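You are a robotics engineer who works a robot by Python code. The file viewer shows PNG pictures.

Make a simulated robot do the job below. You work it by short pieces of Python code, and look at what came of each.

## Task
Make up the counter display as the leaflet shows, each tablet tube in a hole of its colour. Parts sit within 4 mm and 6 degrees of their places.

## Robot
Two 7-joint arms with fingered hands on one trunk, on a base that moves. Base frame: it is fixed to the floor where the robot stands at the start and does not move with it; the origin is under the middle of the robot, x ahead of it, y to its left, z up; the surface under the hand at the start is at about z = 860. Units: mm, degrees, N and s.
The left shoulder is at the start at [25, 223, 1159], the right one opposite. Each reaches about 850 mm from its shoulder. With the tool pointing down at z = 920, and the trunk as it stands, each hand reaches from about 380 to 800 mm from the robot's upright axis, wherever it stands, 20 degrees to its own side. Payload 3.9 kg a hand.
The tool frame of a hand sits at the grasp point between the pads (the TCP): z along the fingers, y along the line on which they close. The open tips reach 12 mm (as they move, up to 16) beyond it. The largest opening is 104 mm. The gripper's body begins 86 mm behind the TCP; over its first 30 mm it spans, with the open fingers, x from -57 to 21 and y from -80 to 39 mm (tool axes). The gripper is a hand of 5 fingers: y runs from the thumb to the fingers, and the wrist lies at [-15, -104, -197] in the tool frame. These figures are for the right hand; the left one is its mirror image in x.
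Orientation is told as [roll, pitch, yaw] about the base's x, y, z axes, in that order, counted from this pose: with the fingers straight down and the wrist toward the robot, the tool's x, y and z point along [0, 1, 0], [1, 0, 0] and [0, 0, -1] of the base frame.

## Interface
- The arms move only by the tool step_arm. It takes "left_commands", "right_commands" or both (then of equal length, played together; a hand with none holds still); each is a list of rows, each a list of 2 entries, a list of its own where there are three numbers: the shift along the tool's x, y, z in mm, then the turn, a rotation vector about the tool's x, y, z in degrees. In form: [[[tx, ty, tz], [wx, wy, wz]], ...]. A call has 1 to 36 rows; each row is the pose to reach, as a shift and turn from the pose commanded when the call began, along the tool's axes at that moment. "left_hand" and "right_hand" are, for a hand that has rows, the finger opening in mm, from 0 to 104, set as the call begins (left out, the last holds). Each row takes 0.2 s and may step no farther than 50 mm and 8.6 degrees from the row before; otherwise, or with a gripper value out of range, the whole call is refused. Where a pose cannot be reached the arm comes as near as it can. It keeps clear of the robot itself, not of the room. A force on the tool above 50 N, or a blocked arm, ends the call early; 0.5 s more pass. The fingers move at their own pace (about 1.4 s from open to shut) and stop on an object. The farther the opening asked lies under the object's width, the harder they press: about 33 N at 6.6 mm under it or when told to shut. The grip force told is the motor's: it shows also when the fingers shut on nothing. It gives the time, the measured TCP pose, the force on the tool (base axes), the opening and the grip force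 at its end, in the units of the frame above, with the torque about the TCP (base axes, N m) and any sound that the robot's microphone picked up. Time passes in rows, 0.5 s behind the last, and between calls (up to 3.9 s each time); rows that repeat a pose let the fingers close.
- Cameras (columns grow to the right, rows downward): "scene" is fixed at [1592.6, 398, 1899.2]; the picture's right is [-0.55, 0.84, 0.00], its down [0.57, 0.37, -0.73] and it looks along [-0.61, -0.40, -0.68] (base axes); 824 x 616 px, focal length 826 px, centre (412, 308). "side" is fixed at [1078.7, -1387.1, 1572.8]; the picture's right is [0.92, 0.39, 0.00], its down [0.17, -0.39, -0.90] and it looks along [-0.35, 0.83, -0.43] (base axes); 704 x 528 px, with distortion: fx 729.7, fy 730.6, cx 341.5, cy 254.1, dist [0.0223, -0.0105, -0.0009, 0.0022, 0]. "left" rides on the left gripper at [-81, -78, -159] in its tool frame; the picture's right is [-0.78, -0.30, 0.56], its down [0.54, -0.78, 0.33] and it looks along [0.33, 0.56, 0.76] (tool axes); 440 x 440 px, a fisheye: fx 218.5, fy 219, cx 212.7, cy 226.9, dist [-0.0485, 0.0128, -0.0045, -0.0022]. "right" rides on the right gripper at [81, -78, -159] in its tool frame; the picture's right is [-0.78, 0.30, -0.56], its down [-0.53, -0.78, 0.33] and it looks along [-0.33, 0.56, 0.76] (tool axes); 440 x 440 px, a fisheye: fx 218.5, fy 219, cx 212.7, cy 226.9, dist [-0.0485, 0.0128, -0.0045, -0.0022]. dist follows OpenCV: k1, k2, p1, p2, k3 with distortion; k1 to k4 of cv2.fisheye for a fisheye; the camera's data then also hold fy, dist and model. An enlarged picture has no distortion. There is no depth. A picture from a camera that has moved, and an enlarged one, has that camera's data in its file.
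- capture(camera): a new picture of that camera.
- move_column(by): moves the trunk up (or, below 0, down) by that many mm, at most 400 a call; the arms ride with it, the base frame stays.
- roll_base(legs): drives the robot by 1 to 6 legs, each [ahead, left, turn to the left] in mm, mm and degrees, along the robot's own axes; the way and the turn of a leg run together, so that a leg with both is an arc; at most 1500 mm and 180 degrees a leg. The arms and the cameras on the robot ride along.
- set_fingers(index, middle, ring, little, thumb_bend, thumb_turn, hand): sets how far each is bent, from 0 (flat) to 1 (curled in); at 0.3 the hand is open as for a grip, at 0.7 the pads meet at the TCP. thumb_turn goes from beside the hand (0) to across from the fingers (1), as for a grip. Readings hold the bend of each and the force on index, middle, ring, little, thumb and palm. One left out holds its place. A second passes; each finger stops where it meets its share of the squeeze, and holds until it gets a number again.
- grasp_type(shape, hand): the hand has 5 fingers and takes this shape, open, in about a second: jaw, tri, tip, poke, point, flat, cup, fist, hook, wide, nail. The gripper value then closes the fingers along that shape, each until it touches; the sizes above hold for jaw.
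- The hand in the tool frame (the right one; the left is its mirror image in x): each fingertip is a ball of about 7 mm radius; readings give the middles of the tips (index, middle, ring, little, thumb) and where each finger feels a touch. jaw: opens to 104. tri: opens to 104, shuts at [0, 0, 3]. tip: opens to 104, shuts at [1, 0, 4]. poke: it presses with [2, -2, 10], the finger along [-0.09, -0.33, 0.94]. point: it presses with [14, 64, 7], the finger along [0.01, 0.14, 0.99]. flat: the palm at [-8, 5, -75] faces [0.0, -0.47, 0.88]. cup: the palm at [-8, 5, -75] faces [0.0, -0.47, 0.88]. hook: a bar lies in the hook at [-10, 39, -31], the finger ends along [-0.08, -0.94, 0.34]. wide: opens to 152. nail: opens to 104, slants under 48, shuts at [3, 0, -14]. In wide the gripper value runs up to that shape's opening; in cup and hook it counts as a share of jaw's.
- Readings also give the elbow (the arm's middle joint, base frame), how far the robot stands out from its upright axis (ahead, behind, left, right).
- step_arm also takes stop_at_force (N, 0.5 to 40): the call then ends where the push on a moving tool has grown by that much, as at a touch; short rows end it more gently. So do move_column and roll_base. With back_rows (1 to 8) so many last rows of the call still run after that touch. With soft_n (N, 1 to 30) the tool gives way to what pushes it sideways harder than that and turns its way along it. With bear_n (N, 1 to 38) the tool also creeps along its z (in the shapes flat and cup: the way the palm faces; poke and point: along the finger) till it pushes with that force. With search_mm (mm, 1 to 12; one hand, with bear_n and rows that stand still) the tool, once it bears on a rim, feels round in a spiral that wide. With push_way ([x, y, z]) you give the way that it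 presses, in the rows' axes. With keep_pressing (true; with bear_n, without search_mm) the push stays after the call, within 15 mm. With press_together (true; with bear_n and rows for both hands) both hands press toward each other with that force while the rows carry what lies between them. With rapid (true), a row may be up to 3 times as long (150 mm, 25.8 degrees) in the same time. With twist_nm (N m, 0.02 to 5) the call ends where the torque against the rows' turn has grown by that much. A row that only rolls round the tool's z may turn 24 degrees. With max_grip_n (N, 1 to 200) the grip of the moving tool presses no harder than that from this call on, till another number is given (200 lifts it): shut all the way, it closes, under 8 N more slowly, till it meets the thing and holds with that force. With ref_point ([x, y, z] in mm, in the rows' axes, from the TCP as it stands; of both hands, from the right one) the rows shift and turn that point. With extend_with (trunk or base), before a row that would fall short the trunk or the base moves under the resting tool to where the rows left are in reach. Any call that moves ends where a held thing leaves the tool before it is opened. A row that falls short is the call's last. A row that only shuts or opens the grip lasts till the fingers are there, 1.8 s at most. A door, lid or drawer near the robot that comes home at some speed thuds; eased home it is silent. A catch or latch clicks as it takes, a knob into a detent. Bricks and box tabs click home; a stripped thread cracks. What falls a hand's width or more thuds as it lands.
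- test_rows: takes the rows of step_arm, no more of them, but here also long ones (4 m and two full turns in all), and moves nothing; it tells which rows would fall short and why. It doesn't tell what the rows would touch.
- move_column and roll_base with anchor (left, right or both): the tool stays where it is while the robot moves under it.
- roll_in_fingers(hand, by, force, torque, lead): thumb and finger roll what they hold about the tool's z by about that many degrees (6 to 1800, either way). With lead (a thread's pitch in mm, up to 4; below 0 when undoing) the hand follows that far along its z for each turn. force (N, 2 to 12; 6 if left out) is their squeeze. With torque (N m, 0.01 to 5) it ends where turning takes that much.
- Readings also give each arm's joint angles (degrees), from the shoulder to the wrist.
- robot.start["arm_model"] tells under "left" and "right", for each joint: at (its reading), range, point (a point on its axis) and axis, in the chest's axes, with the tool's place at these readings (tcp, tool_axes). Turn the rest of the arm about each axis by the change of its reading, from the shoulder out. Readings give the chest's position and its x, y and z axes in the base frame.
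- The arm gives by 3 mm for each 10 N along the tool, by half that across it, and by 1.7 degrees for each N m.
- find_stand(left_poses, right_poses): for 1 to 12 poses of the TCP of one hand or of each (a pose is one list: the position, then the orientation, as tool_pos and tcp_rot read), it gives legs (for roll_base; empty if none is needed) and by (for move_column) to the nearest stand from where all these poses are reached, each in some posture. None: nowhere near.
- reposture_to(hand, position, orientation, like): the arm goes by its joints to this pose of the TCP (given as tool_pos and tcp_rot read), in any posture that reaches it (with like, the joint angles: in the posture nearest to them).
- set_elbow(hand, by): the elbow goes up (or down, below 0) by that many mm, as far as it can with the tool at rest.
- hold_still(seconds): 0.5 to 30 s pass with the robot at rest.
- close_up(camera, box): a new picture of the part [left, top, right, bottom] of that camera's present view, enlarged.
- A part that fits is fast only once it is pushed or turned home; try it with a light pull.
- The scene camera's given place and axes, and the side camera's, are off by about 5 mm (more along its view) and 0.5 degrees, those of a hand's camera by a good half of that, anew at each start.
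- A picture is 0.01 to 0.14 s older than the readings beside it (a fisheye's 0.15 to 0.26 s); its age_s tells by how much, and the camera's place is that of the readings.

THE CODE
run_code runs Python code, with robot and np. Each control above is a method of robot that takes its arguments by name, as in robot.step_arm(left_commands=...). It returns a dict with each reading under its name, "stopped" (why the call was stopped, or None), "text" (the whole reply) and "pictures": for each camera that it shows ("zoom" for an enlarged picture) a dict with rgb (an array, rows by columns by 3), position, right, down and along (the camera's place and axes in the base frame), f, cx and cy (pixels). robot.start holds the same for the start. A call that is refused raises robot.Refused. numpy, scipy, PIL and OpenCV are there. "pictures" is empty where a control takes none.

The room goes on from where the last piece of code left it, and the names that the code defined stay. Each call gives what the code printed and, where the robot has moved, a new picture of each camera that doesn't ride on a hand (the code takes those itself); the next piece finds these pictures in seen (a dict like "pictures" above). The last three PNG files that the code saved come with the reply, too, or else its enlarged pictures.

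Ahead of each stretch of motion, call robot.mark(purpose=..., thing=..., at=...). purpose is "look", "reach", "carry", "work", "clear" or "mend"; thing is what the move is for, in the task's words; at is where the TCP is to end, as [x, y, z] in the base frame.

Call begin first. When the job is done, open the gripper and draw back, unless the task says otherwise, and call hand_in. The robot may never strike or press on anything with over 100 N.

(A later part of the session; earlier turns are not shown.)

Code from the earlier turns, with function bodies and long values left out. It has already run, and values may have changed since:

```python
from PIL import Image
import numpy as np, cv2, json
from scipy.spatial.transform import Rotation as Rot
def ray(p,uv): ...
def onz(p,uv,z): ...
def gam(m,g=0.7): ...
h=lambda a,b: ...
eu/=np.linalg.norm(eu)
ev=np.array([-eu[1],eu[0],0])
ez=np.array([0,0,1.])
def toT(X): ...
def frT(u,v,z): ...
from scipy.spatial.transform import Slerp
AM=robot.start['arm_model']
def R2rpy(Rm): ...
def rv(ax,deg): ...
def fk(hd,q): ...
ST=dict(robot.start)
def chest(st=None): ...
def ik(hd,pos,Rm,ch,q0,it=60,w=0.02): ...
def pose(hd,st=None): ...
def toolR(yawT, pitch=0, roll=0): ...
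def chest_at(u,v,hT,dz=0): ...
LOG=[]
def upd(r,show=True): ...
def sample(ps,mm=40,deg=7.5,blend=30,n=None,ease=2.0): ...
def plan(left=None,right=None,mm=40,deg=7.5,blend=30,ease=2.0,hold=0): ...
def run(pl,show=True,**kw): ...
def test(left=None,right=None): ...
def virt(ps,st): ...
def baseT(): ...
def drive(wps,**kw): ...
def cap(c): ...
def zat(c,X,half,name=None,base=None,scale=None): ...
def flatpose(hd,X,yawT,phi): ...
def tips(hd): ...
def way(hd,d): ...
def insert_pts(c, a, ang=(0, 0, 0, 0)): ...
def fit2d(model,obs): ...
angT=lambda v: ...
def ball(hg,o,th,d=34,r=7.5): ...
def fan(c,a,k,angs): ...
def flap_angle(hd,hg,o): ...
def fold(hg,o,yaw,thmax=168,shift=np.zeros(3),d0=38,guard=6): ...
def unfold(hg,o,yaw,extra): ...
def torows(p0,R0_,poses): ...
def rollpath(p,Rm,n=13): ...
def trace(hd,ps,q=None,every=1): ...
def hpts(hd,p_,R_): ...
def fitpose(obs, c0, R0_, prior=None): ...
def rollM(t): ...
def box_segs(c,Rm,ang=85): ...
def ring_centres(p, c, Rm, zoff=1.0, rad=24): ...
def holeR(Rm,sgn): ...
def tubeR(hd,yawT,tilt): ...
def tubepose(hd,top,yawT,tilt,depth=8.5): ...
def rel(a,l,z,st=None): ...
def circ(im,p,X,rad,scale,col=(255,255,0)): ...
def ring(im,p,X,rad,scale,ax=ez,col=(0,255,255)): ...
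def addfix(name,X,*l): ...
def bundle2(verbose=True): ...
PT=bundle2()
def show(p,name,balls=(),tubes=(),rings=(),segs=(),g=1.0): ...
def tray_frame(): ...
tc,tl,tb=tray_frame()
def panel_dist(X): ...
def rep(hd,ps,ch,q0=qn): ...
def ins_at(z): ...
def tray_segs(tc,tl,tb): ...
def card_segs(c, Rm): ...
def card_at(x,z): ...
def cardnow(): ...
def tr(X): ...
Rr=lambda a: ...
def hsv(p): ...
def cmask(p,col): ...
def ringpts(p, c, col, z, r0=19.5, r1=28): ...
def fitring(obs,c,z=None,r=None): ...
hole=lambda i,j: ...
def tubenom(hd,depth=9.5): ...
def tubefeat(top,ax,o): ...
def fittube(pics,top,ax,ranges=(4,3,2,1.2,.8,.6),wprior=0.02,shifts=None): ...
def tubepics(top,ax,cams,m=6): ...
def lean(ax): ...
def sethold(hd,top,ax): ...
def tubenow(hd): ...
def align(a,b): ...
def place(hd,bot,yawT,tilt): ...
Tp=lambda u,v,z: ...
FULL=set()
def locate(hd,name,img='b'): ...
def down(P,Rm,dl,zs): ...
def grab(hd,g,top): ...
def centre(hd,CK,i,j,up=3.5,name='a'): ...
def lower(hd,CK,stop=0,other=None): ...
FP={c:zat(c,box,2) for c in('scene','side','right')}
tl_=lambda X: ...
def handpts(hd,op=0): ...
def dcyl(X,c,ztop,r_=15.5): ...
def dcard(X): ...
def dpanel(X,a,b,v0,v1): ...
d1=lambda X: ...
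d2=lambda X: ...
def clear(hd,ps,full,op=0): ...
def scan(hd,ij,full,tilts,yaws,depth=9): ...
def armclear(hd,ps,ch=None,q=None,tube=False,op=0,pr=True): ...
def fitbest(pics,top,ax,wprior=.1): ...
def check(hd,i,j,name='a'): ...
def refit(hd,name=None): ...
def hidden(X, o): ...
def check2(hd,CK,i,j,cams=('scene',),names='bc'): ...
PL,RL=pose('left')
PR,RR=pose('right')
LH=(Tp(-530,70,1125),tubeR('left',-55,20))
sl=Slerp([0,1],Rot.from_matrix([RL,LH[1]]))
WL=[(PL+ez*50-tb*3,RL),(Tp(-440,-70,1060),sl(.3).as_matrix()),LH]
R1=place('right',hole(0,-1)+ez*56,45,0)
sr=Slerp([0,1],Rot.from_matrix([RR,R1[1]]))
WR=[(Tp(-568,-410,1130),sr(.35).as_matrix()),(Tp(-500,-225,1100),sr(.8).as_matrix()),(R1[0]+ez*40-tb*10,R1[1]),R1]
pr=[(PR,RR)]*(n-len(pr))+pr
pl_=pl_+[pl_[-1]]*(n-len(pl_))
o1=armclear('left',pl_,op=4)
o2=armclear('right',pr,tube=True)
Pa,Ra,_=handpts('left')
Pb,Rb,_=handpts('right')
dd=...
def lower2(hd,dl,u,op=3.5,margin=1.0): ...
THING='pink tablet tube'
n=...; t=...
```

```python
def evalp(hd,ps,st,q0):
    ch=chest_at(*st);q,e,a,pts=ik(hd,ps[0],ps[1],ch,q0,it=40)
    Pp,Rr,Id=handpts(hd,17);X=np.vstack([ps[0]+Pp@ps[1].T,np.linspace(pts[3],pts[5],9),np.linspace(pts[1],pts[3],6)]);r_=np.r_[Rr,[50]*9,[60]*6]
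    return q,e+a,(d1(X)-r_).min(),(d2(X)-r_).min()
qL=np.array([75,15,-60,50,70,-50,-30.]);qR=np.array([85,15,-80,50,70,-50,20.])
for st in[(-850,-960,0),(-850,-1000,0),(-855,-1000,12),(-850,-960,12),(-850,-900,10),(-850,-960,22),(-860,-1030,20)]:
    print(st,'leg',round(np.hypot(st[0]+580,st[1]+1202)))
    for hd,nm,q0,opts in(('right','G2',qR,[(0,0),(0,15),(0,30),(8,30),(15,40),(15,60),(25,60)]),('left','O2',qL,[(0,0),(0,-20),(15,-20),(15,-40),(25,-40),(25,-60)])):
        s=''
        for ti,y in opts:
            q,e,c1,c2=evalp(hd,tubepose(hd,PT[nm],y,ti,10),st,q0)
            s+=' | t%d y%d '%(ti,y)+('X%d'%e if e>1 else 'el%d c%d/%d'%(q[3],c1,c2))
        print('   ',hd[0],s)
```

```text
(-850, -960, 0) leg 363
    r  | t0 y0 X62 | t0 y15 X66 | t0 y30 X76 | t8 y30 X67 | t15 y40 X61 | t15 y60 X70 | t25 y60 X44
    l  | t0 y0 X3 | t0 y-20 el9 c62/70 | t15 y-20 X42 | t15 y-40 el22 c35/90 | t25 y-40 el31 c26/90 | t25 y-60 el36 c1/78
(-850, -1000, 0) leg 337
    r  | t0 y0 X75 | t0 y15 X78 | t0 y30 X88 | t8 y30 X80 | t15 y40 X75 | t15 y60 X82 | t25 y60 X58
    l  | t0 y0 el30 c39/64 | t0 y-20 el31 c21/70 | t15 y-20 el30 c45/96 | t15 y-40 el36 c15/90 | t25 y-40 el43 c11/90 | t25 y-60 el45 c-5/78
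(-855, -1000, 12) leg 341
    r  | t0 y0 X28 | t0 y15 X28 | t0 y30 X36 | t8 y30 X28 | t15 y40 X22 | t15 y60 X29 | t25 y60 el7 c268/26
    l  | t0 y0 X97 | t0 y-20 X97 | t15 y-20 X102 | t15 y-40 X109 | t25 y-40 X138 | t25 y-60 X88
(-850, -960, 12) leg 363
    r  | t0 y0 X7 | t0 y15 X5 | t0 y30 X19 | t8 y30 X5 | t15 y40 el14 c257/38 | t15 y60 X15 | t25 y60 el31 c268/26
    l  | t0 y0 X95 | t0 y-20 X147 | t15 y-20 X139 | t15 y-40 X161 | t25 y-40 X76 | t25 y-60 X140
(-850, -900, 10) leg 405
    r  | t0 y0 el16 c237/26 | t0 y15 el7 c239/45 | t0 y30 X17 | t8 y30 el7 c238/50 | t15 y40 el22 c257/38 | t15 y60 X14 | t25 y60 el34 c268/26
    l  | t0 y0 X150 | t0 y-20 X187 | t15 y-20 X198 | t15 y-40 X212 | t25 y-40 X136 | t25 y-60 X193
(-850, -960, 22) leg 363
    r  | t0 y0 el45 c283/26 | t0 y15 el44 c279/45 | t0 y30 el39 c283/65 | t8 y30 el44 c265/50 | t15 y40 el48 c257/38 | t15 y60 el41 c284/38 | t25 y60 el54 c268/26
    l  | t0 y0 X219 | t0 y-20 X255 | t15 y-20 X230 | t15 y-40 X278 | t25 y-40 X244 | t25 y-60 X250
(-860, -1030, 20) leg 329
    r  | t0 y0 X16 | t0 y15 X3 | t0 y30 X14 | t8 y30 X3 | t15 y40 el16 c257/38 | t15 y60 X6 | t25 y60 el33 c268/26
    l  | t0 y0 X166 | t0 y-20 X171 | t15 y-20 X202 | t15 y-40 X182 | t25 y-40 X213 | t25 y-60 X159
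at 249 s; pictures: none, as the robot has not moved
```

```python
res=[]
for u,v in[(-850,-960),(-850,-980),(-862,-995),(-880,-1020),(-900,-1060)]:
    for hh in(-5,-10,-16,-24):
        s=''
        for ti,y in[(0,0),(0,-15),(12,-15),(12,-30),(20,-30)]:
            q,e,c1,c2=evalp('left',tubepose('left',PT['O2'],y,ti,10),(u,v,hh),qL)
            s+=' | t%d y%d '%(ti,y)+('X%d'%e if e>1 else 'el%d j2 %d c%d/%d'%(q[3],q[1],c1,c2))
        print((u,v,hh),'leg',round(np.hypot(u+580,v+1202)),s)
print()
for u,v in[(-850,-980),(-860,-940),(-860,-880),(-860,-820)]:
    for hh in(10,18,26):
        s=''
        for ti,y in[(0,15),(0,30)]:
            q,e,c1,c2=evalp('right',tubepose('right',PT['G2'],y,ti,10),(u,v,hh),qR)
            s+=' | t%d y%d '%(ti,y)+('X%d'%e if e>1 else 'el%d j2 %d c%d/%d'%(q[3],q[1],c1,c2))
        print((u,v,hh),s)
print(AM['left']['range'])
```

```text
(-850, -960, -5) leg 363  | t0 y0 el32 j2 -6 c13/64 | t0 y-15 el35 j2 -2 c-5/68 | t12 y-15 el29 j2 -8 c27/89 | t12 y-30 el36 j2 -2 c-1/94 | t20 y-30 el38 j2 -4 c5/96
(-850, -960, -10) leg 363  | t0 y0 el45 j2 3 c-22/64 | t0 y-15 el47 j2 7 c-38/68 | t12 y-15 el43 j2 2 c-12/89 | t12 y-30 el48 j2 6 c-34/94 | t20 y-30 el49 j2 4 c-26/96
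(-850, -960, -16) leg 363  | t0 y0 el56 j2 14 c-49/64 | t0 y-15 el58 j2 18 c-55/68 | t12 y-15 el55 j2 13 c-41/89 | t12 y-30 el59 j2 17 c-57/94 | t20 y-30 el59 j2 15 c-53/96
(-850, -960, -24) leg 363  | t0 y0 el68 j2 27 c-28/64 | t0 y-15 el70 j2 31 c-29/68 | t12 y-15 el67 j2 26 c-31/89 | t12 y-30 el70 j2 30 c-31/94 | t20 y-30 el71 j2 28 c-31/96
(-850, -980, -5) leg 350  | t0 y0 el38 j2 -1 c5/64 | t0 y-15 el41 j2 1 c-10/68 | t12 y-15 el36 j2 -3 c16/89 | t12 y-30 el42 j2 1 c-7/94 | t20 y-30 el43 j2 0 c0/96
(-850, -980, -10) leg 350  | t0 y0 el49 j2 7 c-26/64 | t0 y-15 el51 j2 10 c-40/68 | t12 y-15 el48 j2 6 c-16/89 | t12 y-30 el52 j2 10 c-37/94 | t20 y-30 el53 j2 8 c-29/96
(-850, -980, -16) leg 350  | t0 y0 el60 j2 17 c-48/64 | t0 y-15 el61 j2 21 c-55/68 | t12 y-15 el59 j2 16 c-41/89 | t12 y-30 el62 j2 20 c-56/94 | t20 y-30 el63 j2 18 c-53/96
(-850, -980, -24) leg 350  | t0 y0 el71 j2 30 c-29/64 | t0 y-15 el73 j2 34 c-31/68 | t12 y-15 el70 j2 29 c-31/89 | t12 y-30 el73 j2 33 c-32/94 | t20 y-30 el74 j2 31 c-32/96
(-862, -995, -5) leg 350  | t0 y0 el35 j2 -1 c23/64 | t0 y-15 el37 j2 1 c8/68 | t12 y-15 el33 j2 -3 c34/89 | t12 y-30 el38 j2 1 c10/94 | t20 y-30 el40 j2 0 c15/96
(-862, -995, -10) leg 350  | t0 y0 el47 j2 8 c-10/64 | t0 y-15 el48 j2 11 c-24/68 | t12 y-15 el45 j2 6 c-1/89 | t12 y-30 el49 j2 10 c-21/94 | t20 y-30 el51 j2 9 c-14/96
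(-862, -995, -16) leg 350  | t0 y0 el58 j2 18 c-38/64 | t0 y-15 el59 j2 21 c-53/68 | t12 y-15 el57 j2 17 c-30/89 | t12 y-30 el60 j2 21 c-50/94 | t20 y-30 el61 j2 19 c-42/96
(-862, -995, -24) leg 350  | t0 y0 el70 j2 32 c-40/64 | t0 y-15 el71 j2 35 c-42/68 | t12 y-15 el69 j2 31 c-40/89 | t12 y-30 el71 j2 34 c-44/94 | t20 y-30 el72 j2 32 c-43/96
(-880, -1020, -5) leg 351  | t0 y0 el28 j2 -2 c56/64 | t0 y-15 el29 j2 0 c41/68 | t12 y-15 el26 j2 -3 c66/89 | t12 y-30 el32 j2 0 c41/94 | t20 y-30 el35 j2 0 c43/96
(-880, -1020, -10) leg 351  | t0 y0 el42 j2 9 c16/64 | t0 y-15 el43 j2 11 c3/68 | t12 y-15 el41 j2 7 c24/89 | t12 y-30 el45 j2 11 c4/94 | t20 y-30 el47 j2 10 c9/96
(-880, -1020, -16) leg 351  | t0 y0 el54 j2 20 c-16/64 | t0 y-15 el55 j2 23 c-29/68 | t12 y-15 el54 j2 19 c-8/89 | t12 y-30 el56 j2 22 c-26/94 | t20 y-30 el58 j2 21 c-20/96
(-880, -1020, -24) leg 351  | t0 y0 el67 j2 33 c-43/64 | t0 y-15 el67 j2 36 c-59/68 | t12 y-15 el66 j2 32 c-36/89 | t12 y-30 el68 j2 36 c-57/94 | t20 y-30 el70 j2 34 c-48/96
(-900, -1060, -5) leg 350  | t0 y0 el19 j2 -1 c100/64 | t0 y-15 el18 j2 0 c91/68 | t12 y-15 el18 j2 -3 c109/89 | t12 y-30 el24 j2 1 c83/94 | t20 y-30 el31 j2 2 c77/96
(-900, -1060, -10) leg 350  | t0 y0 el38 j2 11 c49/64 | t0 y-15 el38 j2 13 c38/68 | t12 y-15 el38 j2 10 c56/89 | t12 y-30 el40 j2 13 c38/94 | t20 y-30 el44 j2 13 c39/96
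(-900, -1060, -16) leg 350  | t0 y0 el51 j2 22 c14/64 | t0 y-15 el51 j2 25 c3/68 | t12 y-15 el51 j2 21 c20/89 | t12 y-30 el53 j2 25 c5/94 | t20 y-30 el56 j2 24 c8/96
(-900, -1060, -24) leg 350  | t0 y0 el64 j2 37 c-17/64 | t0 y-15 el64 j2 39 c-28/68 | t12 y-15 el64 j2 36 c-12/89 | t12 y-30 el65 j2 39 c-26/94 | t20 y-30 el68 j2 38 c-21/96

(-850, -980, 10)  | t0 y15 X24 | t0 y30 X34
(-850, -980, 18)  | t0 y15 el31 j2 16 c279/45 | t0 y30 el22 j2 15 c283/65
(-850, -980, 26)  | t0 y15 el50 j2 34 c279/45 | t0 y30 el46 j2 35 c283/65
(-860, -940, 10)  | t0 y15 X25 | t0 y30 X35
(-860, -940, 18)  | t0 y15 el30 j2 20 c279/45 | t0 y30 el19 j2 17 c283/65
(-860, -940, 26)  | t0 y15 el49 j2 38 c279/45 | t0 y30 el44 j2 38 c283/65
(-860, -880, 10)  | t0 y15 X11 | t0 y30 X26
(-860, -880, 18)  | t0 y15 el38 j2 29 c279/45 | t0 y30 el28 j2 26 c283/65
(-860, -880, 26)  | t0 y15 el53 j2 46 c279/45 | t0 y30 el47 j2 45 c283/65
(-860, -820, 10)  | t0 y15 X3 | t0 y30 X20
(-860, -820, 18)  | t0 y15 el40 j2 36 c268/45 | t0 y30 el29 j2 32 c259/65
(-860, -820, 26)  | t0 y15 el54 j2 52 c279/45 | t0 y30 el47 j2 51 c276/65
[[-66.0, 170.0], [-23.0, 147.0], [-147.0, 147.0], [2.0, 144.0], [-164.0, 164.0], [-115.0, 115.0], [-172.0, 172.0]]
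at 249 s; pictures: none, as the robot has not moved
```

```python
qLn=np.array([62,48,-45,92,112,-85,-105.]);qRn=np.array([96,0,-96,90,66,-59,50.])
gR=tubepose('right',hole(-1,-1)+ez*93.5,45,0,9);PL,RL=pose('left');PR,RR=pose('right')
for st in[(-865,-300,-4),(-900,-260,-4),(-920,-230,-4),(-930,-180,-4),(-900,-230,-12),(-930,-150,-12),(-960,-80,-2)]:
    q,e,c1,c2=evalp('right',gR,st,qRn);s='leg %d R: err %d c1 %d q%s'%(np.hypot(st[0]+580,st[1]+50),e,c1,q.round(0).astype(int).tolist())
    t=robot.test_rows(right_commands=torows(PR,RR,virt([(gR[0]+ez*60,gR[1]),gR],st)))['text'];s+=' '+t[:22]
    for ti,y in((12,-138),(12,-150)):
        gL=tubepose('left',hole(1,-1)+ez*93.5,y,ti,9.5);q,e,c1,c2=evalp('left',gL,st,qLn)
        s+='\n     L t%d y%d err %d q%s %s'%(ti,y,e,q.round(0).astype(int).tolist(),np.round(clear('left',gL,FULL,3.5),1))
        s+=' '+robot.test_rows(left_commands=torows(PL,RL,virt([(gL[0]+ez*60,gL[1]),gL],st)))['text'].split('\n')[0][:90]
    print(st,s)
sc=cap('scene')
for nm,uv in(('chair top corner',(241,65)),('chair foot',(272,360)),('chair rail',(300,102))):
    o,d=ray(sc,uv);print(nm,[toT(onz(sc,uv,z)).round(0).tolist() for z in(0,450,850,1000)])
```

```text
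(-865, -300, -4) leg 379 R: err 0 c1 23 q[92, 11, -91, 100, 62, -62, 48] every row is in reach

     L t12 y-138 err 0 q[72, 53, -62, 91, 116, -95, -99] [ 4.9 56. ] every row is in reach
     L t12 y-150 err 0 q[77, 50, -68, 87, 118, -101, -109] [ 7.4 48.2] every row is in reach
(-900, -260, -4) leg 382 R: err 0 c1 27 q[91, 16, -90, 98, 66, -59, 39] every row is in reach

     L t12 y-138 err 0 q[75, 44, -65, 83, 114, -95, -98] [ 4.9 56. ] every row is in reach
     L t12 y-150 err 0 q[80, 41, -70, 77, 117, -101, -110] [ 7.4 48.2] every row is in reach
(-920, -230, -4) leg 384 R: err 0 c1 31 q[91, 20, -89, 96, 69, -58, 32] every row is in reach

     L t12 y-138 err 0 q[77, 38, -66, 77, 113, -95, -98] [ 4.9 56. ] every row is in reach
     L t12 y-150 err 0 q[81, 35, -71, 71, 116, -101, -110] [ 7.4 48.2] every row is in reach
(-930, -180, -4) leg 373 R: err 0 c1 34 q[90, 27, -89, 98, 72, -56, 26] every row is in reach

     L t12 y-138 err 0 q[78, 31, -66, 73, 111, -93, -96] [ 4.9 56. ] every row is in reach
     L t12 y-150 err 0 q[81, 27, -71, 66, 114, -100, -108] [ 7.4 48.2] every row is in reach
(-900, -230, -12) leg 367 R: err 0 c1 32 q[90, 11, -89, 93, 70, -57, 30] every row is in reach

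     L t12 y-138 err 0 q[70, 53, -59, 91, 114, -92, -92] [ 4.9 56. ] every row is in reach
     L t12 y-150 err 0 q[75, 50, -65, 87, 117, -98, -103] [ 7.4 48.2] every row is in reach
(-930, -150, -12) leg 364 R: err 0 c1 38 q[90, 21, -88, 91, 77, -55, 16] every row is in reach

     L t12 y-138 err 0 q[74, 39, -63, 81, 110, -90, -89] [ 4.9 56. ] every row is in reach
     L t12 y-150 err 0 q[78, 36, -67, 75, 114, -96, -101] [ 7.4 48.2] every row is in reach
(-960, -80, -2) leg 381 R: err 0 c1 40 q[90, 41, -88, 96, 82, -54, 9] every row is in reach

     L t12 y-138 err 0 q[82, 9, -67, 51, 106, -93, -99] [ 4.9 56. ] left hand would fall short: row 1, 2 (row 1: the arm would meet the other arm; short by 22
     L t12 y-150 err 0 q[85, 4, -69, 39, 108, -101, -113] [ 7.4 48.2] left hand would fall short: row 1, 2 (row 1: the arm would meet the other arm; short by 22
chair top corner [[-1343.0, -3062.0, 0.0], [-889.0, -2269.0, 450.0], [-486.0, -1564.0, 850.0], [-335.0, -1300.0, 1000.0]]
chair foot [[-303.0, -1335.0, 0.0], [-96.0, -951.0, 450.0], [88.0, -610.0, 850.0], [157.0, -483.0, 1000.0]]
chair rail [[-1339.0, -2577.0, 0.0], [-886.0, -1899.0, 450.0], [-484.0, -1296.0, 850.0], [-333.0, -1070.0, 1000.0]]
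at 249 s; pictures: scene, side
```

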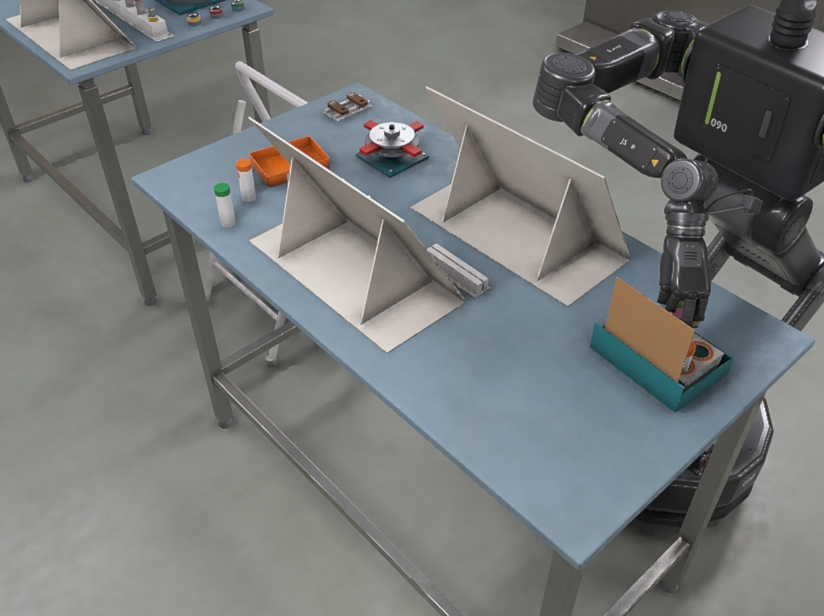

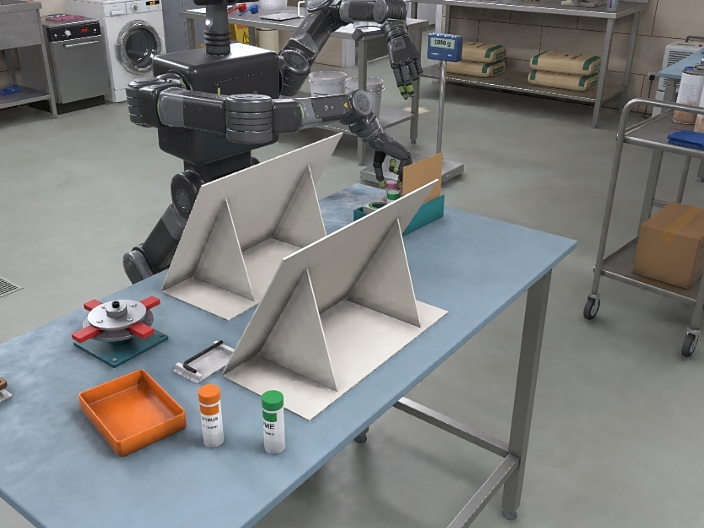

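```python
for uv in(h(245,868),h(455,868)):
    print(toT(onz(FP['right'],uv,10)).round(0))
for uv in(h(340,790),h(343,838),h(553,833),h(553,800)): print('seat?',[toT(onz(FP['right'],uv,z)).round(0).tolist() for z in(0,450)])
b=cap('right');Image.fromarray(cv2.resize(gam(b['rgb'],.7),None,fx=2,fy=2)).save('a.png')
zat('scene',[Tp(-300,-1335,0),Tp(-700,-1600,900),Tp(-300,-1700,900)],20,'b')
```

```text
[ -832. -1314.    10.]
[ -835. -1693.    10.]
seat? [[-733.0, -1465.0, 0.0], [-690.0, -1186.0, 450.0]]
seat? [[-796.0, -1479.0, 0.0], [-731.0, -1194.0, 450.0]]
seat? [[-786.0, -1921.0, 0.0], [-725.0, -1480.0, 450.0]]
seat? [[-735.0, -1922.0, 0.0], [-692.0, -1480.0, 450.0]]
at 249 s; pictures: a.png, b.png
```

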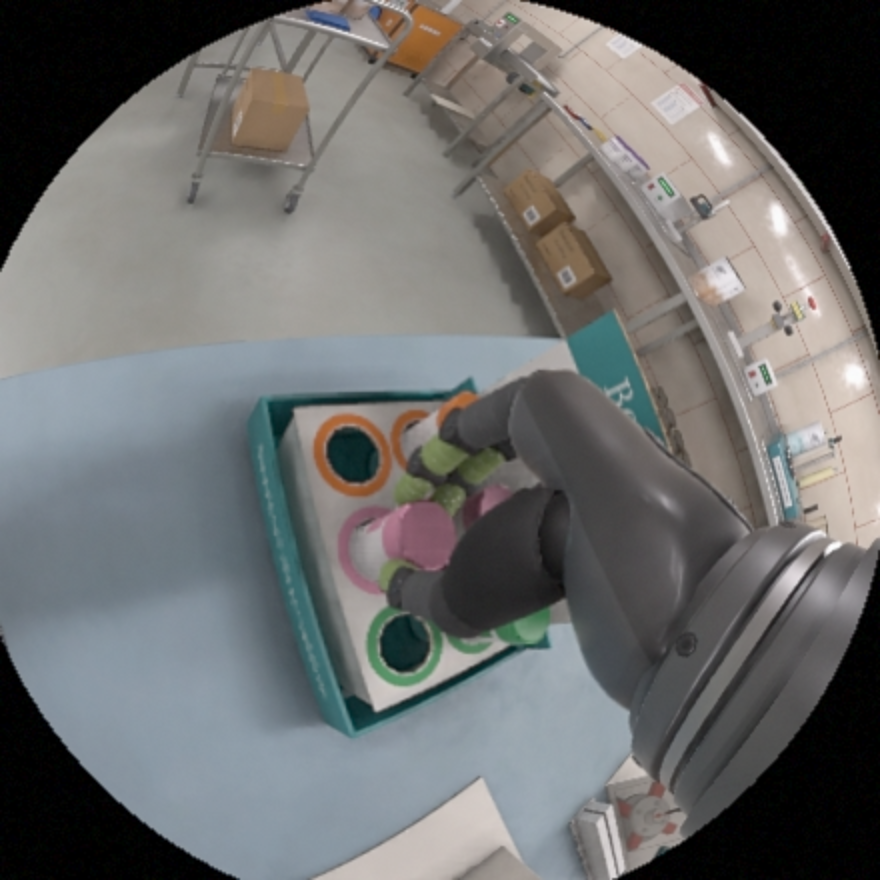

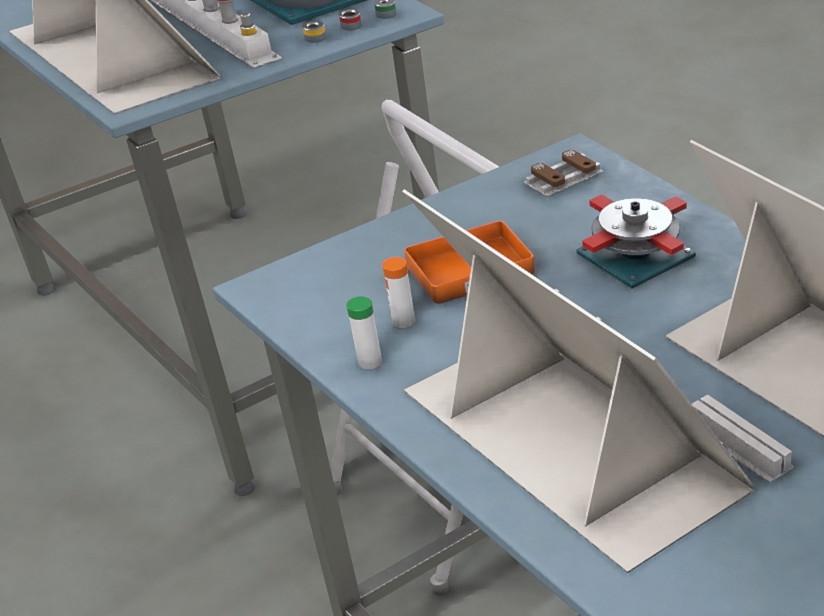

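```python
def evalp2(hd,ps,ch,q0,it=40,w=0.02):
    q,e,a,pts=ik(hd,ps[0],ps[1],ch,q0,it=it,w=w)
    Pp,Rr,Id=handpts(hd,17);X=np.vstack([ps[0]+Pp@ps[1].T,np.linspace(pts[3],pts[5],9),np.linspace(pts[1],pts[3],6)]);r_=np.r_[Rr,[50]*9,[60]*6]
    return q,e+a,(d1(X)-r_).min(),(d2(X)-r_).min(),toT(pts[3])
print('L elbow now',toT(ST['left_elbow']),'R',toT(ST['right_elbow']))
gO=tubepose('left',PT['O2'],-15,12,10)
for st,dz in[((-850,-960,-3),0),((-850,-960,-5),0),((-840,-960,-3),0),((-850,-960,-5),100),((-850,-960,-8),100),((-875,-960,-12),100)]:
    for q3 in(-60,-85,-110):
        q0=qL.copy();q0[2]=q3;q0[0]=75-(q3+60)*.3;q0[4]=70+(q3+60)*-.5
        q,e,c1,c2,el=evalp2('left',gO,chest_at(*st,dz),q0)
        print(st,dz,'err %.0f'%e,q.round(0),'c1 %.0f'%c1,el.round(0))
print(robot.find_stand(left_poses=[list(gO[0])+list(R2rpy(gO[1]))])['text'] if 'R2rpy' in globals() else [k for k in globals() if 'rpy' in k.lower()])
print([l for L_ in LOG for l in L_.split('\n') if l.startswith('chest position') or l.startswith('trunk')][:4])
```

```text
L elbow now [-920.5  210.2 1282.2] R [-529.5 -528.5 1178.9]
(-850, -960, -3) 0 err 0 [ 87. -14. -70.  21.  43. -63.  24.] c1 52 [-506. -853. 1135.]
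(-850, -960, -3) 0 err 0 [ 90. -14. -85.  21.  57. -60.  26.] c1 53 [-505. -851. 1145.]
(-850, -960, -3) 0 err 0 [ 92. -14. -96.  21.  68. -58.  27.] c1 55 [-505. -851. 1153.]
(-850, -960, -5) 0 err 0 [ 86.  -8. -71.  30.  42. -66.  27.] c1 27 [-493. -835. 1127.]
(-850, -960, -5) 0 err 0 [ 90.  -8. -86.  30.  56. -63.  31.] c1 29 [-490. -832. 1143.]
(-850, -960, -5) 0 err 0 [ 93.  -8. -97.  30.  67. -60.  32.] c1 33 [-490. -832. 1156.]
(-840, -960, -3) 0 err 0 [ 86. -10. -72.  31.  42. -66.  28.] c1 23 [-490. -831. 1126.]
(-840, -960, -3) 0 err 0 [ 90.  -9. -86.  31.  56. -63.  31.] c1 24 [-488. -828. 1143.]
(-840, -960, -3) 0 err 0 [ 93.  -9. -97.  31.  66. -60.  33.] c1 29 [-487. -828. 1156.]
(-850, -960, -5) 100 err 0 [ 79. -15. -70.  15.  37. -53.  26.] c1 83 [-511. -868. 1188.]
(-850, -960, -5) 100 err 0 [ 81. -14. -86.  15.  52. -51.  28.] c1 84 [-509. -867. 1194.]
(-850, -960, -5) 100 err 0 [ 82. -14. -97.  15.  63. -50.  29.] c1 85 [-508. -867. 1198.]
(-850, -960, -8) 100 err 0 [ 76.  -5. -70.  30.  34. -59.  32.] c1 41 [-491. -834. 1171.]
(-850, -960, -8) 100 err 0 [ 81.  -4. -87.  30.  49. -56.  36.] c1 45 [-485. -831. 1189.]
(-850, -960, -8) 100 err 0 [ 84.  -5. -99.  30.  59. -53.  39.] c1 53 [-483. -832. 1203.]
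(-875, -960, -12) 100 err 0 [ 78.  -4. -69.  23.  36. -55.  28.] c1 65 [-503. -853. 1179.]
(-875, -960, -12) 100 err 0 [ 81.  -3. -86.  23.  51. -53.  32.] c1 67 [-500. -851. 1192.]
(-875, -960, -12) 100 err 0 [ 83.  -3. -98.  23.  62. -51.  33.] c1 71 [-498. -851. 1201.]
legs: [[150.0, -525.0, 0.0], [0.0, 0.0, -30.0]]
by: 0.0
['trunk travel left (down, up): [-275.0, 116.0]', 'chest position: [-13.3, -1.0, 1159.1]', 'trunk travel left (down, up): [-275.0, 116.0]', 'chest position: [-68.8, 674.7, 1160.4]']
at 249 s; pictures: scene, side
```

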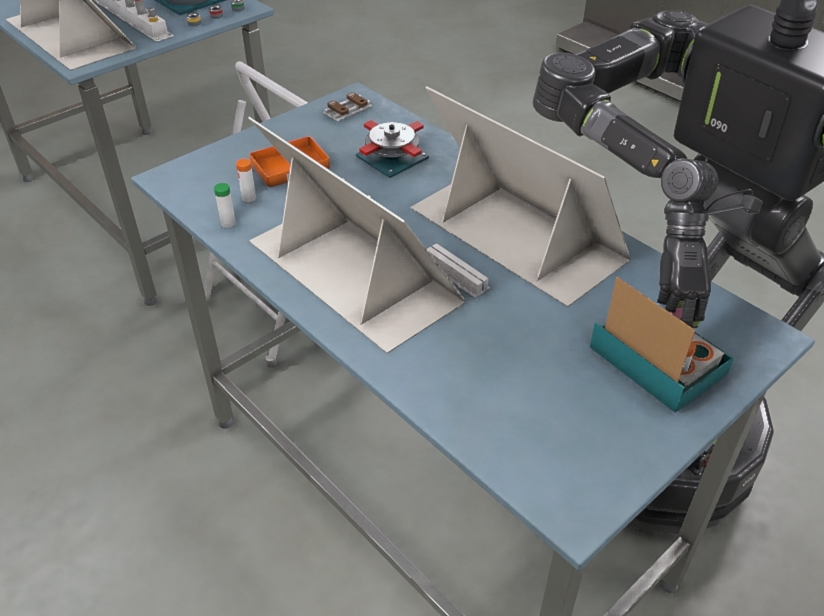

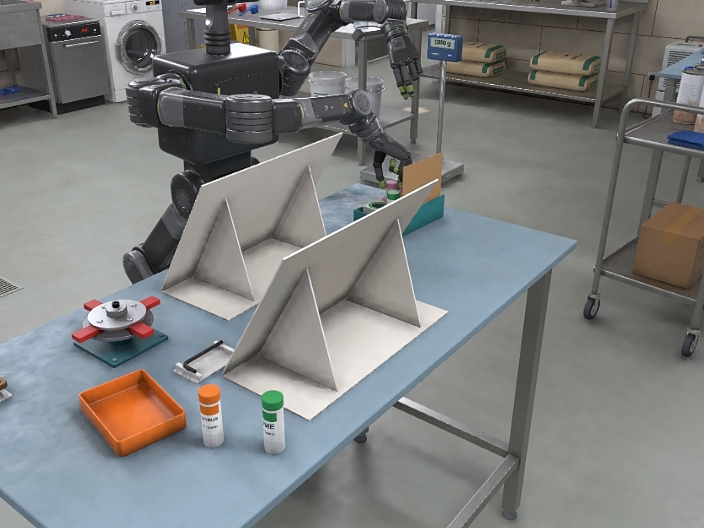

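```python
SA=(-945,-985,-30);SB=(-865,-900,24);SC=(-920,-230,-5)
b0=baseT();PL,RL=pose('left');PR,RR=pose('right')
LC=(rel(340,300,1195),tubeR('left',b0[2]+5,12));RCy=(rel(330,-170,1190),toolR(b0[2]+5))
sr=Slerp([0,1],Rot.from_matrix([RR,RCy[1]]))
WR=[(PR+ez*60-tb*3,RR),(Tp(-490,-230,1130),sr(.4).as_matrix()),RCy];WL=[LC]
pr=[(PR,RR)]*3+plan(right=WR,mm=38,blend=35)['right'];pl_=sample([(PL,RL),LC],40,7.5,30,len(pr),2)
print(robot.test_rows(left_commands=torows(PL,RL,pl_),right_commands=torows(PR,RR,pr))['text'].split('\n')[0]);print(len(pr))
armclear('left',pl_);armclear('right',pr,op=5)
def qend(hd,ps,ch,q):
    for p,Rm in ps: q,e,a,pts=ik(hd,p,Rm,ch,q,it=25,w=0.0)
    return q
qLc=qend('left',pl_,chest(),np.array(ST['left_joint angles']));qRc=qend('right',pr,chest(),np.array(ST['right_joint angles']))
def ride(ps,a,b):
    Ra=rv(ez,a[2]);Rb=rv(ez,b[2]);D=Rb@Ra.T;return frT(b[0],b[1],0)+D@(ps[0]-frT(a[0],a[1],0)),D@ps[1]
def arc(a,b,n=12):
    out=[];th=np.radians(b[2]-a[2]);d=np.array(b[:2])-np.array(a[:2])
    for s in np.linspace(0,1,n):
        k=np.sin(th*s/2)/np.sin(th/2) if abs(th)>1e-6 else s;r_=th*(s-1)/2
        out.append((*(np.array(a[:2])+k*np.array([[np.cos(r_),-np.sin(r_)],[np.sin(r_),np.cos(r_)]])@d),a[2]+s*(b[2]-a[2])))
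    return out
def driveclear(a,b,hands):
    A=arc(a,b);m=[]
    for st in A:
        m.append([armclear(hd,[ride(ps,a,st)],chest_at(*st),q,tube=tb_,op=17,pr=False)[0,:3].min() for hd,ps,q,tb_ in hands])
    A=np.array(A);print('drive: arms',np.min(m,0).round(0),'max u',A[:,0].max().round(),'legs/ladder',[int(np.hypot(A[:,0]-x,A[:,1]-y).min()) for x,y in((-580,-50),(-580,-1202),(-832,-1314))])
driveclear(b0,SA,[('left',LC,qLc,False),('right',RCy,qRc,False)])
LA=ride(LC,b0,SA);print('L at SA',toT(LA[0]))
gO=tubepose('left',PT['O2'],-20,12,9.5)
W=[(Tp(-290,-960,1150),gO[1]),(gO[0]+ez*90-eu*15,gO[1]),(gO[0]+ez*34,gO[1]),gO]
pp=sample([LA]+W,30,7.5,35);o=armclear('left',pp,chest_at(*SA),qLc,op=17);print(o[:,1].round(0))
print(robot.test_rows(left_commands=torows(PL,RL,virt([LA]+W,SA)))['text'].split('\n')[0])
RB_=ride(RCy,b0,SB);print('R at SB',toT(RB_[0]))
gG=tubepose('right',PT['G2'],24,0,9.5)
W=[(Tp(-200,-990,1130),gG[1]),(gG[0]+ez*80-eu*12,gG[1]),(gG[0]+ez*34,gG[1]),gG]
pp=sample([RB_]+W,30,7.5,35);o=armclear('right',pp,chest_at(*SB),qRc,op=17);print(o[:,2].round(0))
print(robot.test_rows(right_commands=torows(PR,RR,virt([RB_]+W,SB)))['text'].split('\n')[0])
```

```text
every row is in reach
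18
  min card/stand1/stand2 [217. 305. 580.] at [10 17 17] of 18 ik err [0. 0.] q [ 17. 146.  14. 127. 117. -58.  45.]
  min card/stand1/stand2 [ 23.  34. 368.] at [0 1 1] of 18 ik err [0. 0.] q [126.  55. -73. 129.  98. -99.  71.]
drive: arms [53. 91.] max u -857.0 legs/ladder [379, 424, 347]
L at SA [-500.6 -895.2 1195. ]
  min card/stand1/stand2 [566.  73.  91.] at [18 18 18] of 19 ik err [96.  9.] q [-65. 146.  43.  50.  96. -43.  35.]
[145. 143. 139. 140. 146. 157. 172. 188. 200. 184. 168. 150. 128. 103.
  87.  84.  79.  74.  73.]
every row is in reach
R at SB [-494.4 -921.1 1190. ]
  min card/stand1/stand2 [682. 137.  46.] at [ 0  0 14] of 20 ik err [0. 0.] q [ 89.  39. -84.  44.  82. -54.   5.]
[344. 317. 289. 263. 236. 210. 185. 161. 138. 118.  99.  76.  58.  46.
  46.  48.  52.  59.  61.  58.]
every row is in reach
at 249 s; pictures: scene, side
```

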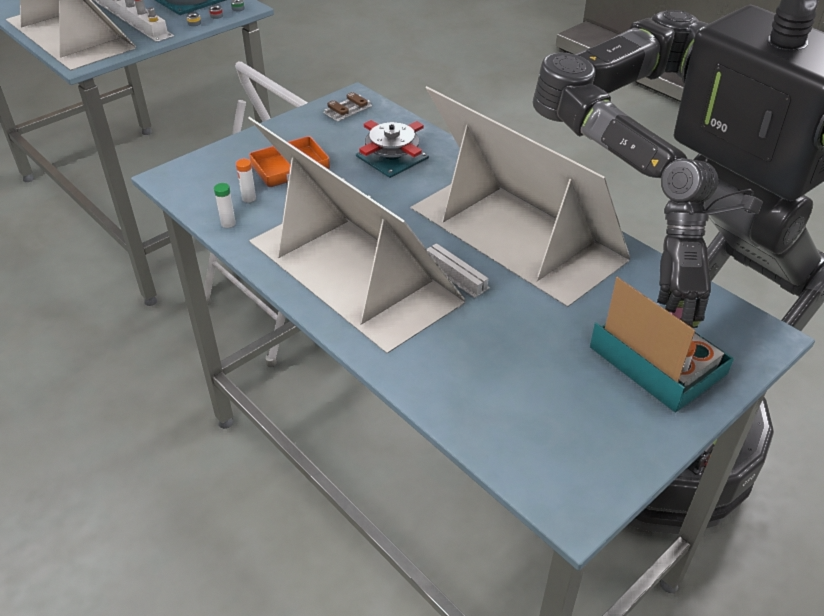

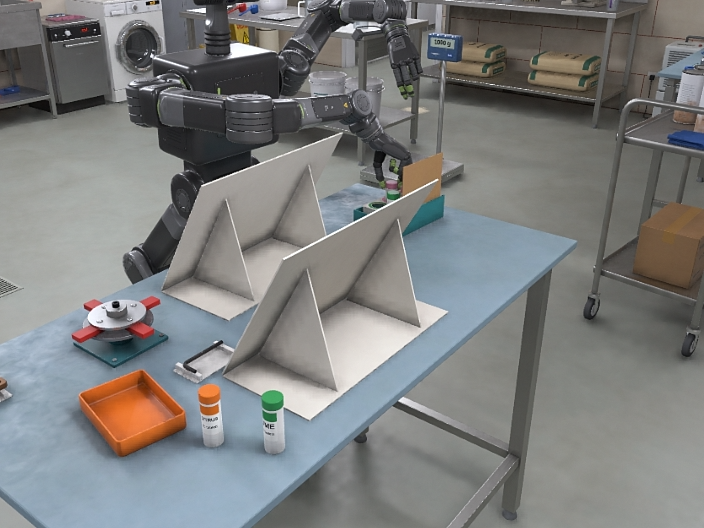

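```python
LC=(rel(430,250,1200),tubeR('left',b0[2]+0,12));RCy=(rel(370,-170,1195),toolR(b0[2]+5))
sr=Slerp([0,1],Rot.from_matrix([RR,RCy[1]]))
WR=[(PR+ez*60-tb*3,RR),(Tp(-485,-220,1140),sr(.4).as_matrix()),RCy]
pr=[(PR,RR)]*3+plan(right=WR,mm=38,blend=35)['right'];pl_=[(PL,RL)]*6+sample([(PL,RL),LC],40,7.5,30,len(pr)-6,2)
print(robot.test_rows(left_commands=torows(PL,RL,pl_),right_commands=torows(PR,RR,pr))['text'].split('\n')[0]);print(len(pr))
armclear('left',pl_);o=armclear('right',pr,op=5);print(o[:,1].round(0))
Pa,Ra,_=handpts('left');Pb,Rb,_=handpts('right')
apart=lambda A,B_:round(min((np.linalg.norm((a[0]+Pa@a[1].T)[:,None]-(b[0]+Pb@b[1].T)[None],axis=2)-Ra[:,None]-Rb[None]).min() for a,b in zip(A,B_)))
print('apart',apart(pl_,pr))
qLc=qend('left',pl_,chest(),np.array(ST['left_joint angles']));qRc=qend('right',pr,chest(),np.array(ST['right_joint angles']))
driveclear(b0,SA,[('left',LC,qLc,False),('right',RCy,qRc,False)])
LA=ride(LC,b0,SA);print('L at SA',toT(LA[0]))
W=[(Tp(-250,-995,1140),gO[1]),(gO[0]+ez*80-eu*12,gO[1]),(gO[0]+ez*34,gO[1]),gO]
pp=sample([LA]+W,30,7.5,35)
for q0 in(qLc,np.array([110,70,-70,110,85,-90,20.])):
    o=armclear('left',pp,chest_at(*SA),q0,op=17);print(o[:,1].round(0))
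```

```text
every row is in reach
18
  min card/stand1/stand2 [169. 249. 487.] at [15 17 17] of 18 ik err [0. 0.] q [ -6. 146.  31. 113. 110. -60.  47.]
  min card/stand1/stand2 [ 23.  34. 368.] at [0 1 1] of 18 ik err [0. 0.] q [124.  53. -75. 123.  93. -97.  66.]
[ 34.  34.  34.  42.  63.  91. 120. 124. 113.  95.  75.  50.  44.  51.
  59.  67.  73.  75.]
apart 125
drive: arms [60. 70.] max u -857.0 legs/ladder [379, 424, 347]
L at SA [-447.6 -983.5 1200. ]
  min card/stand1/stand2 [566.  73.  91.] at [15 15 15] of 16 ik err [96.  9.] q [-65. 146.  43.  50.  96. -43.  35.]
[203. 200. 200. 205. 213. 210. 193. 174. 153. 131. 106.  88.  84.  79.
  74.  73.]
  min card/stand1/stand2 [485.  22.  91.] at [ 1 15 15] of 16 ik err [0. 0.] q [ 89.  32. -85.  46.  58. -62.  27.]
[101.  94.  89.  83.  78.  74.  69.  61.  52.  43.  36.  32.  30.  26.
  24.  22.]
at 249 s; pictures: scene, side
```

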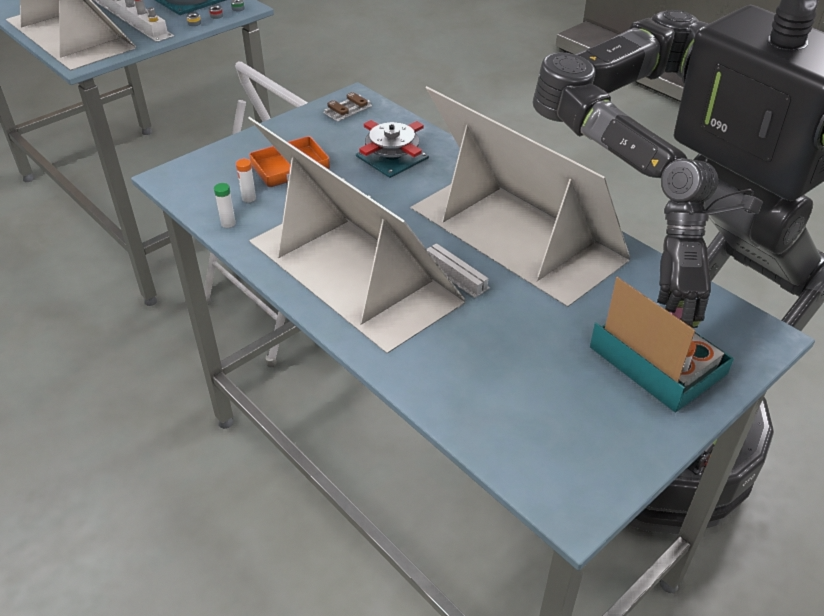

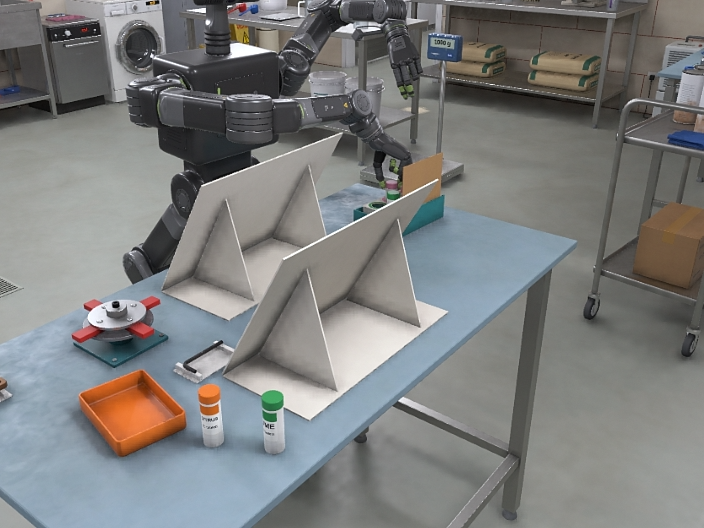

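```python
SA=(-962,-993,-30)
for nm,W in(('A',[(rel(480,330,1110),tubeR('left',b0[2]-30,16)),(rel(500,250,1200),tubeR('left',b0[2]-5,12))]),
            ('B',[(rel(450,300,1090),tubeR('left',b0[2]-40,16)),(rel(500,220,1200),tubeR('left',b0[2]-10,12))]),
            ('C',[(rel(520,260,1195),tubeR('left',b0[2]-10,12))])):
    pp=sample([(PL,RL)]+W,30,7.5,40);print(nm);armclear('left',pp)
    q=qend('left',pp,chest(),np.array(ST['left_joint angles']));LA=ride(W[-1],b0,SA);print('   at SA',toT(LA[0]))
    driveclear(b0,SA,[('left',W[-1],q,False)])
    p2=sample([LA,(gO[0]+ez*150-eu*60,gO[1]),(gO[0]+ez*60-eu*5,gO[1]),gO],30,7.5,35);o=armclear('left',p2,chest_at(*SA),q,op=17);print(o[:,1].round(0))
```

```text
A
  min card/stand1/stand2 [ 93. 240. 444.] at [ 6 10 11] of 12 ik err [0. 0.] q [-19. 146.  37.  99. 108. -59.  38.]
   at SA [ -404.  -1026.5  1200. ]
drive: arms [75.] max u -860.0 legs/ladder [379, 435, 346]
  min card/stand1/stand2 [577.  78.  91.] at [14 14 14] of 15 ik err [116.  11.] q [-65. 146.  41.  44. 103. -42.  28.]
[237. 236. 234. 218. 201. 183. 163. 140. 117. 100.  95.  89.  83.  79.
  78.]
B
  min card/stand1/stand2 [ 81. 228. 420.] at [ 6 10 11] of 12 ik err [1. 0.] q [-22. 146.  43.  99. 107. -60.  36.]
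   at SA [ -419.  -1052.5  1200. ]
drive: arms [71.] max u -860.0 legs/ladder [379, 435, 346]
  min card/stand1/stand2 [577.  78.  91.] at [14 14 14] of 15 ik err [116.  11.] q [-65. 146.  41.  44. 103. -42.  28.]
[258. 252. 236. 220. 203. 186. 166. 145. 121. 100.  96.  89.  83.  79.
  78.]
C
  min card/stand1/stand2 [138. 247. 438.] at [ 7 10 10] of 11 ik err [0. 0.] q [-21. 146.  35.  96. 111. -55.  28.]
   at SA [ -381.7 -1027.8  1195. ]
drive: arms [87.] max u -860.0 legs/ladder [379, 435, 346]
  min card/stand1/stand2 [577.  78.  91.] at [13 13 13] of 14 ik err [116.  11.] q [-65. 146.  41.  44. 103. -42.  28.]
[236. 237. 222. 205. 187. 166. 143. 119. 100.  96.  89.  83.  79.  78.]
at 249 s; pictures: none, as the robot has not moved
```

```python
LC=(rel(470,250,1200),tubeR('left',b0[2]+3,12))
for seed in([110,60,-75,100,85,-90,15.],[120,55,-85,100,90,-90,15.]):
    qLc,e,a,pts=ik('left',LC[0],LC[1],chest(),np.array(seed));print(qLc.round(0),e,a,toT(pts[3]))
    driveclear(b0,SA,[('left',LC,qLc,False),('right',RCy,qRc,False)])
    LA=ride(LC,b0,SA)
    p2=sample([LA,(gO[0]+ez*150-eu*70,gO[1]),(gO[0]+ez*60-eu*5,gO[1]),gO],30,7.5,35);o=armclear('left',p2,chest_at(*SA),qLc,op=17);print(o[:,1].round(0))
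# joint-space way of the left arm
q0=np.array(ST['left_joint angles']);cp,cR=chest();way_=[]
for s in np.linspace(0,1,9):
    p,Rq,pts,axs=fk('left',q0+(qLc-q0)*s);way_.append(toT(cR@p+cp).round(0).tolist())
print(way_)
robot.mark(purpose='clear',thing='pink tablet tube',at=RCy[0].round(1).tolist())
r=run({'right':pr},right_hand=35)
```

```text
[129.  48. -92. 105.  82. -97.  51.] 8.526512829121202e-14 1.1280075579050238e-14 [-619.1  141.  1296.7]
drive: arms [62. 70.] max u -860.0 legs/ladder [379, 435, 346]
  min card/stand1/stand2 [524.  56.  91.] at [ 2 15 15] of 16 ik err [0. 0.] q [  94.   29. -100.   38.   73.  -55.   24.]
[152. 144. 136. 129. 121. 113. 104.  96.  88.  79.  71.  66.  63.  59.
  57.  56.]
[130.  48. -94. 105.  83. -96.  51.] 1.7302846319304764e-13 6.5037215847702604e-15 [-620.7  141.  1299.1]
drive: arms [62. 70.] max u -860.0 legs/ladder [379, 435, 346]
  min card/stand1/stand2 [525.  57.  91.] at [ 2 15 15] of 16 ik err [0. 0.] q [  95.   29. -101.   38.   73.  -55.   24.]
[155. 147. 139. 132. 124. 115. 106.  98.  90.  81.  73.  67.  64.  60.
  57.  57.]
[[-530.0, 73.0, 1124.0], [-519.0, 69.0, 1110.0], [-501.0, 54.0, 1099.0], [-479.0, 31.0, 1094.0], [-456.0, 4.0, 1097.0], [-434.0, -24.0, 1109.0], [-412.0, -49.0, 1129.0], [-393.0, -71.0, 1159.0], [-378.0, -87.0, 1200.0]]
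t=254.4 stopped=None
 l T[-530.6   69.8 1123.6] rot[ 19.9  -0.3 -69.7] F[ 0.4 -0.1 -0.3] w=33.1 g=0.1 q=[54, 123, -34, 126, 128, -55, -44]
 r T[-510.3 -499.8 1194.7] rot[  0.1   0.  -13.9] F[ 0.  -1.2  1.1] w=35.6 g=0.0 q=[123, 52, -74, 123, 93, -98, 67]
at 254 s; pictures: scene, side
```

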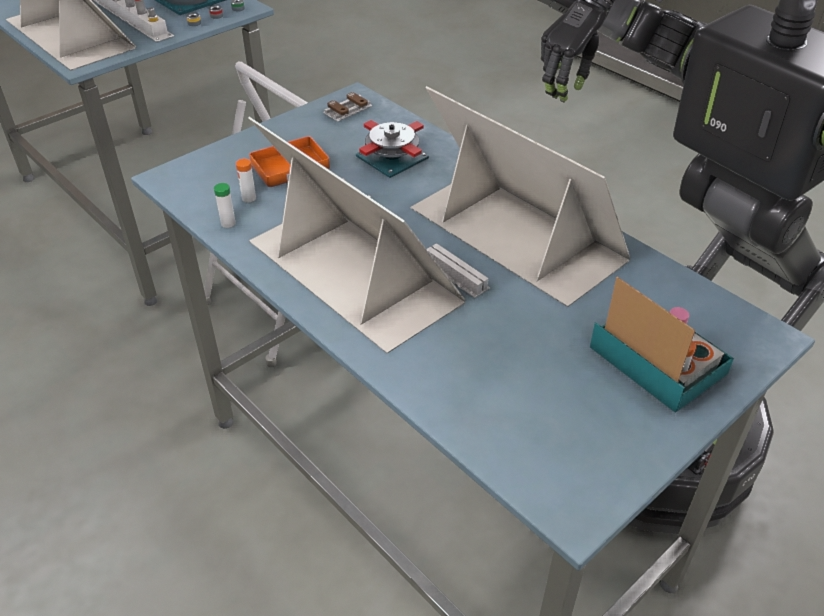

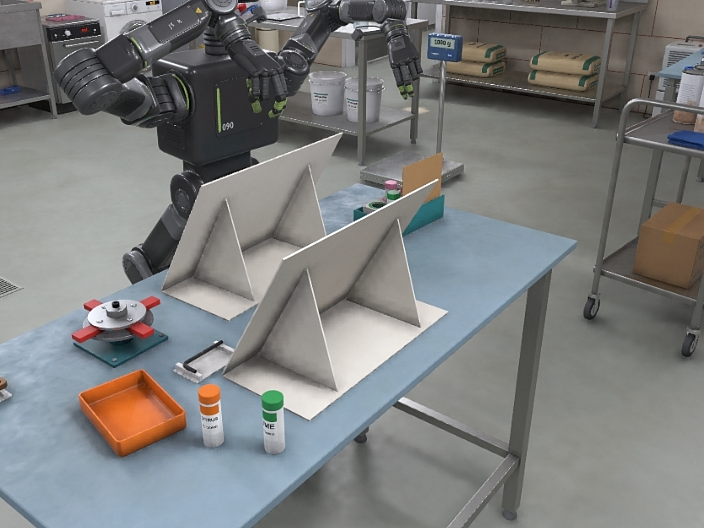

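```python
robot.mark(purpose='reach',thing='orange tablet tube',at=gO[0].round(1).tolist())
r=upd(robot.reposture_to(hand='left',position=LC[0].round(1).tolist(),orientation=[float(x) for x in np.round(R2rpy(LC[1]),2)],like=qLc.round(1).tolist()))
if not r['stopped'] and pose('left')[0][2]>1185:
    driveclear(baseT(),SA,[('left',pose('left'),np.array(ST['left_joint angles']),False),('right',pose('right'),np.array(ST['right_joint angles']),False)])
    r=drive([SA])
    W=[(gO[0]+ez*150-eu*70,gO[1]),(gO[0]+ez*70-eu*6,gO[1]),(gO[0]+ez*34,gO[1])]
    o=armclear('left',plan(left=W+[gO],mm=25)['left'],op=17);print(o[:,1].round(0));test(left=W+[gO])
```

```text
t=257.4 stopped=None
 l T[-376.3  -88.  1199.9] rot[ 12.1   0.1 -15.8] F[-0.9  0.4  0.2] w=33.1 g=0.0 q=[126, 49, -89, 105, 81, -99, 51]
 r T[-508.2 -499.4 1192.9] rot[  0.2   0.1 -14. ] F[-1.  -0.2  0.8] w=35.6 g=0.0 q=[124, 52, -76, 123, 93, -97, 67] 
 
drive: arms [63. 68.] max u -860.0 legs/ladder [379, 435, 346]
legs [[113.6, -696.1, -25.6]]
t=261.6 stopped=None
 l T[ -425.7 -1005.7  1200. ] rot[ 11.9   0.3 -40.8] F[-0.9 -0.1 -0.2] w=33.1 g=0.0 q=[126, 49, -89, 105, 81, -99, 51]
 r T[ -719.  -1326.3  1194.1] rot[  0.1   0.1 -38.9] F[0.6 0.3 0.2] w=35.6 g=0.0 q=[124, 52, -76, 123, 93, -97, 67] 
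 
base [-965.2 -992.4  -29.3] want (-962, -993, -30) [532.0, 380.0, 525.0, 537.0]
  min card/stand1/stand2 [520.  56.  91.] at [ 2 17 17] of 18 ik err [0. 0.] q [ 93.  28. -97.  37.  70. -55.  23.]
[146. 139. 132. 126. 119. 113. 105.  98.  91.  85.  78.  71.  68.  66.
  64.  60.  57.  56.]
every row is in reach
left fingertips at the last pose, as now bent (base frame): [[586.0, -701.0, 941.0], [596.0, -687.0, 945.0], [572.0, -667.0, 1005.0], [577.0, -657.0, 1015.0], [551.0, -666.0, 943.0]]
at 262 s; pictures: scene, side
```

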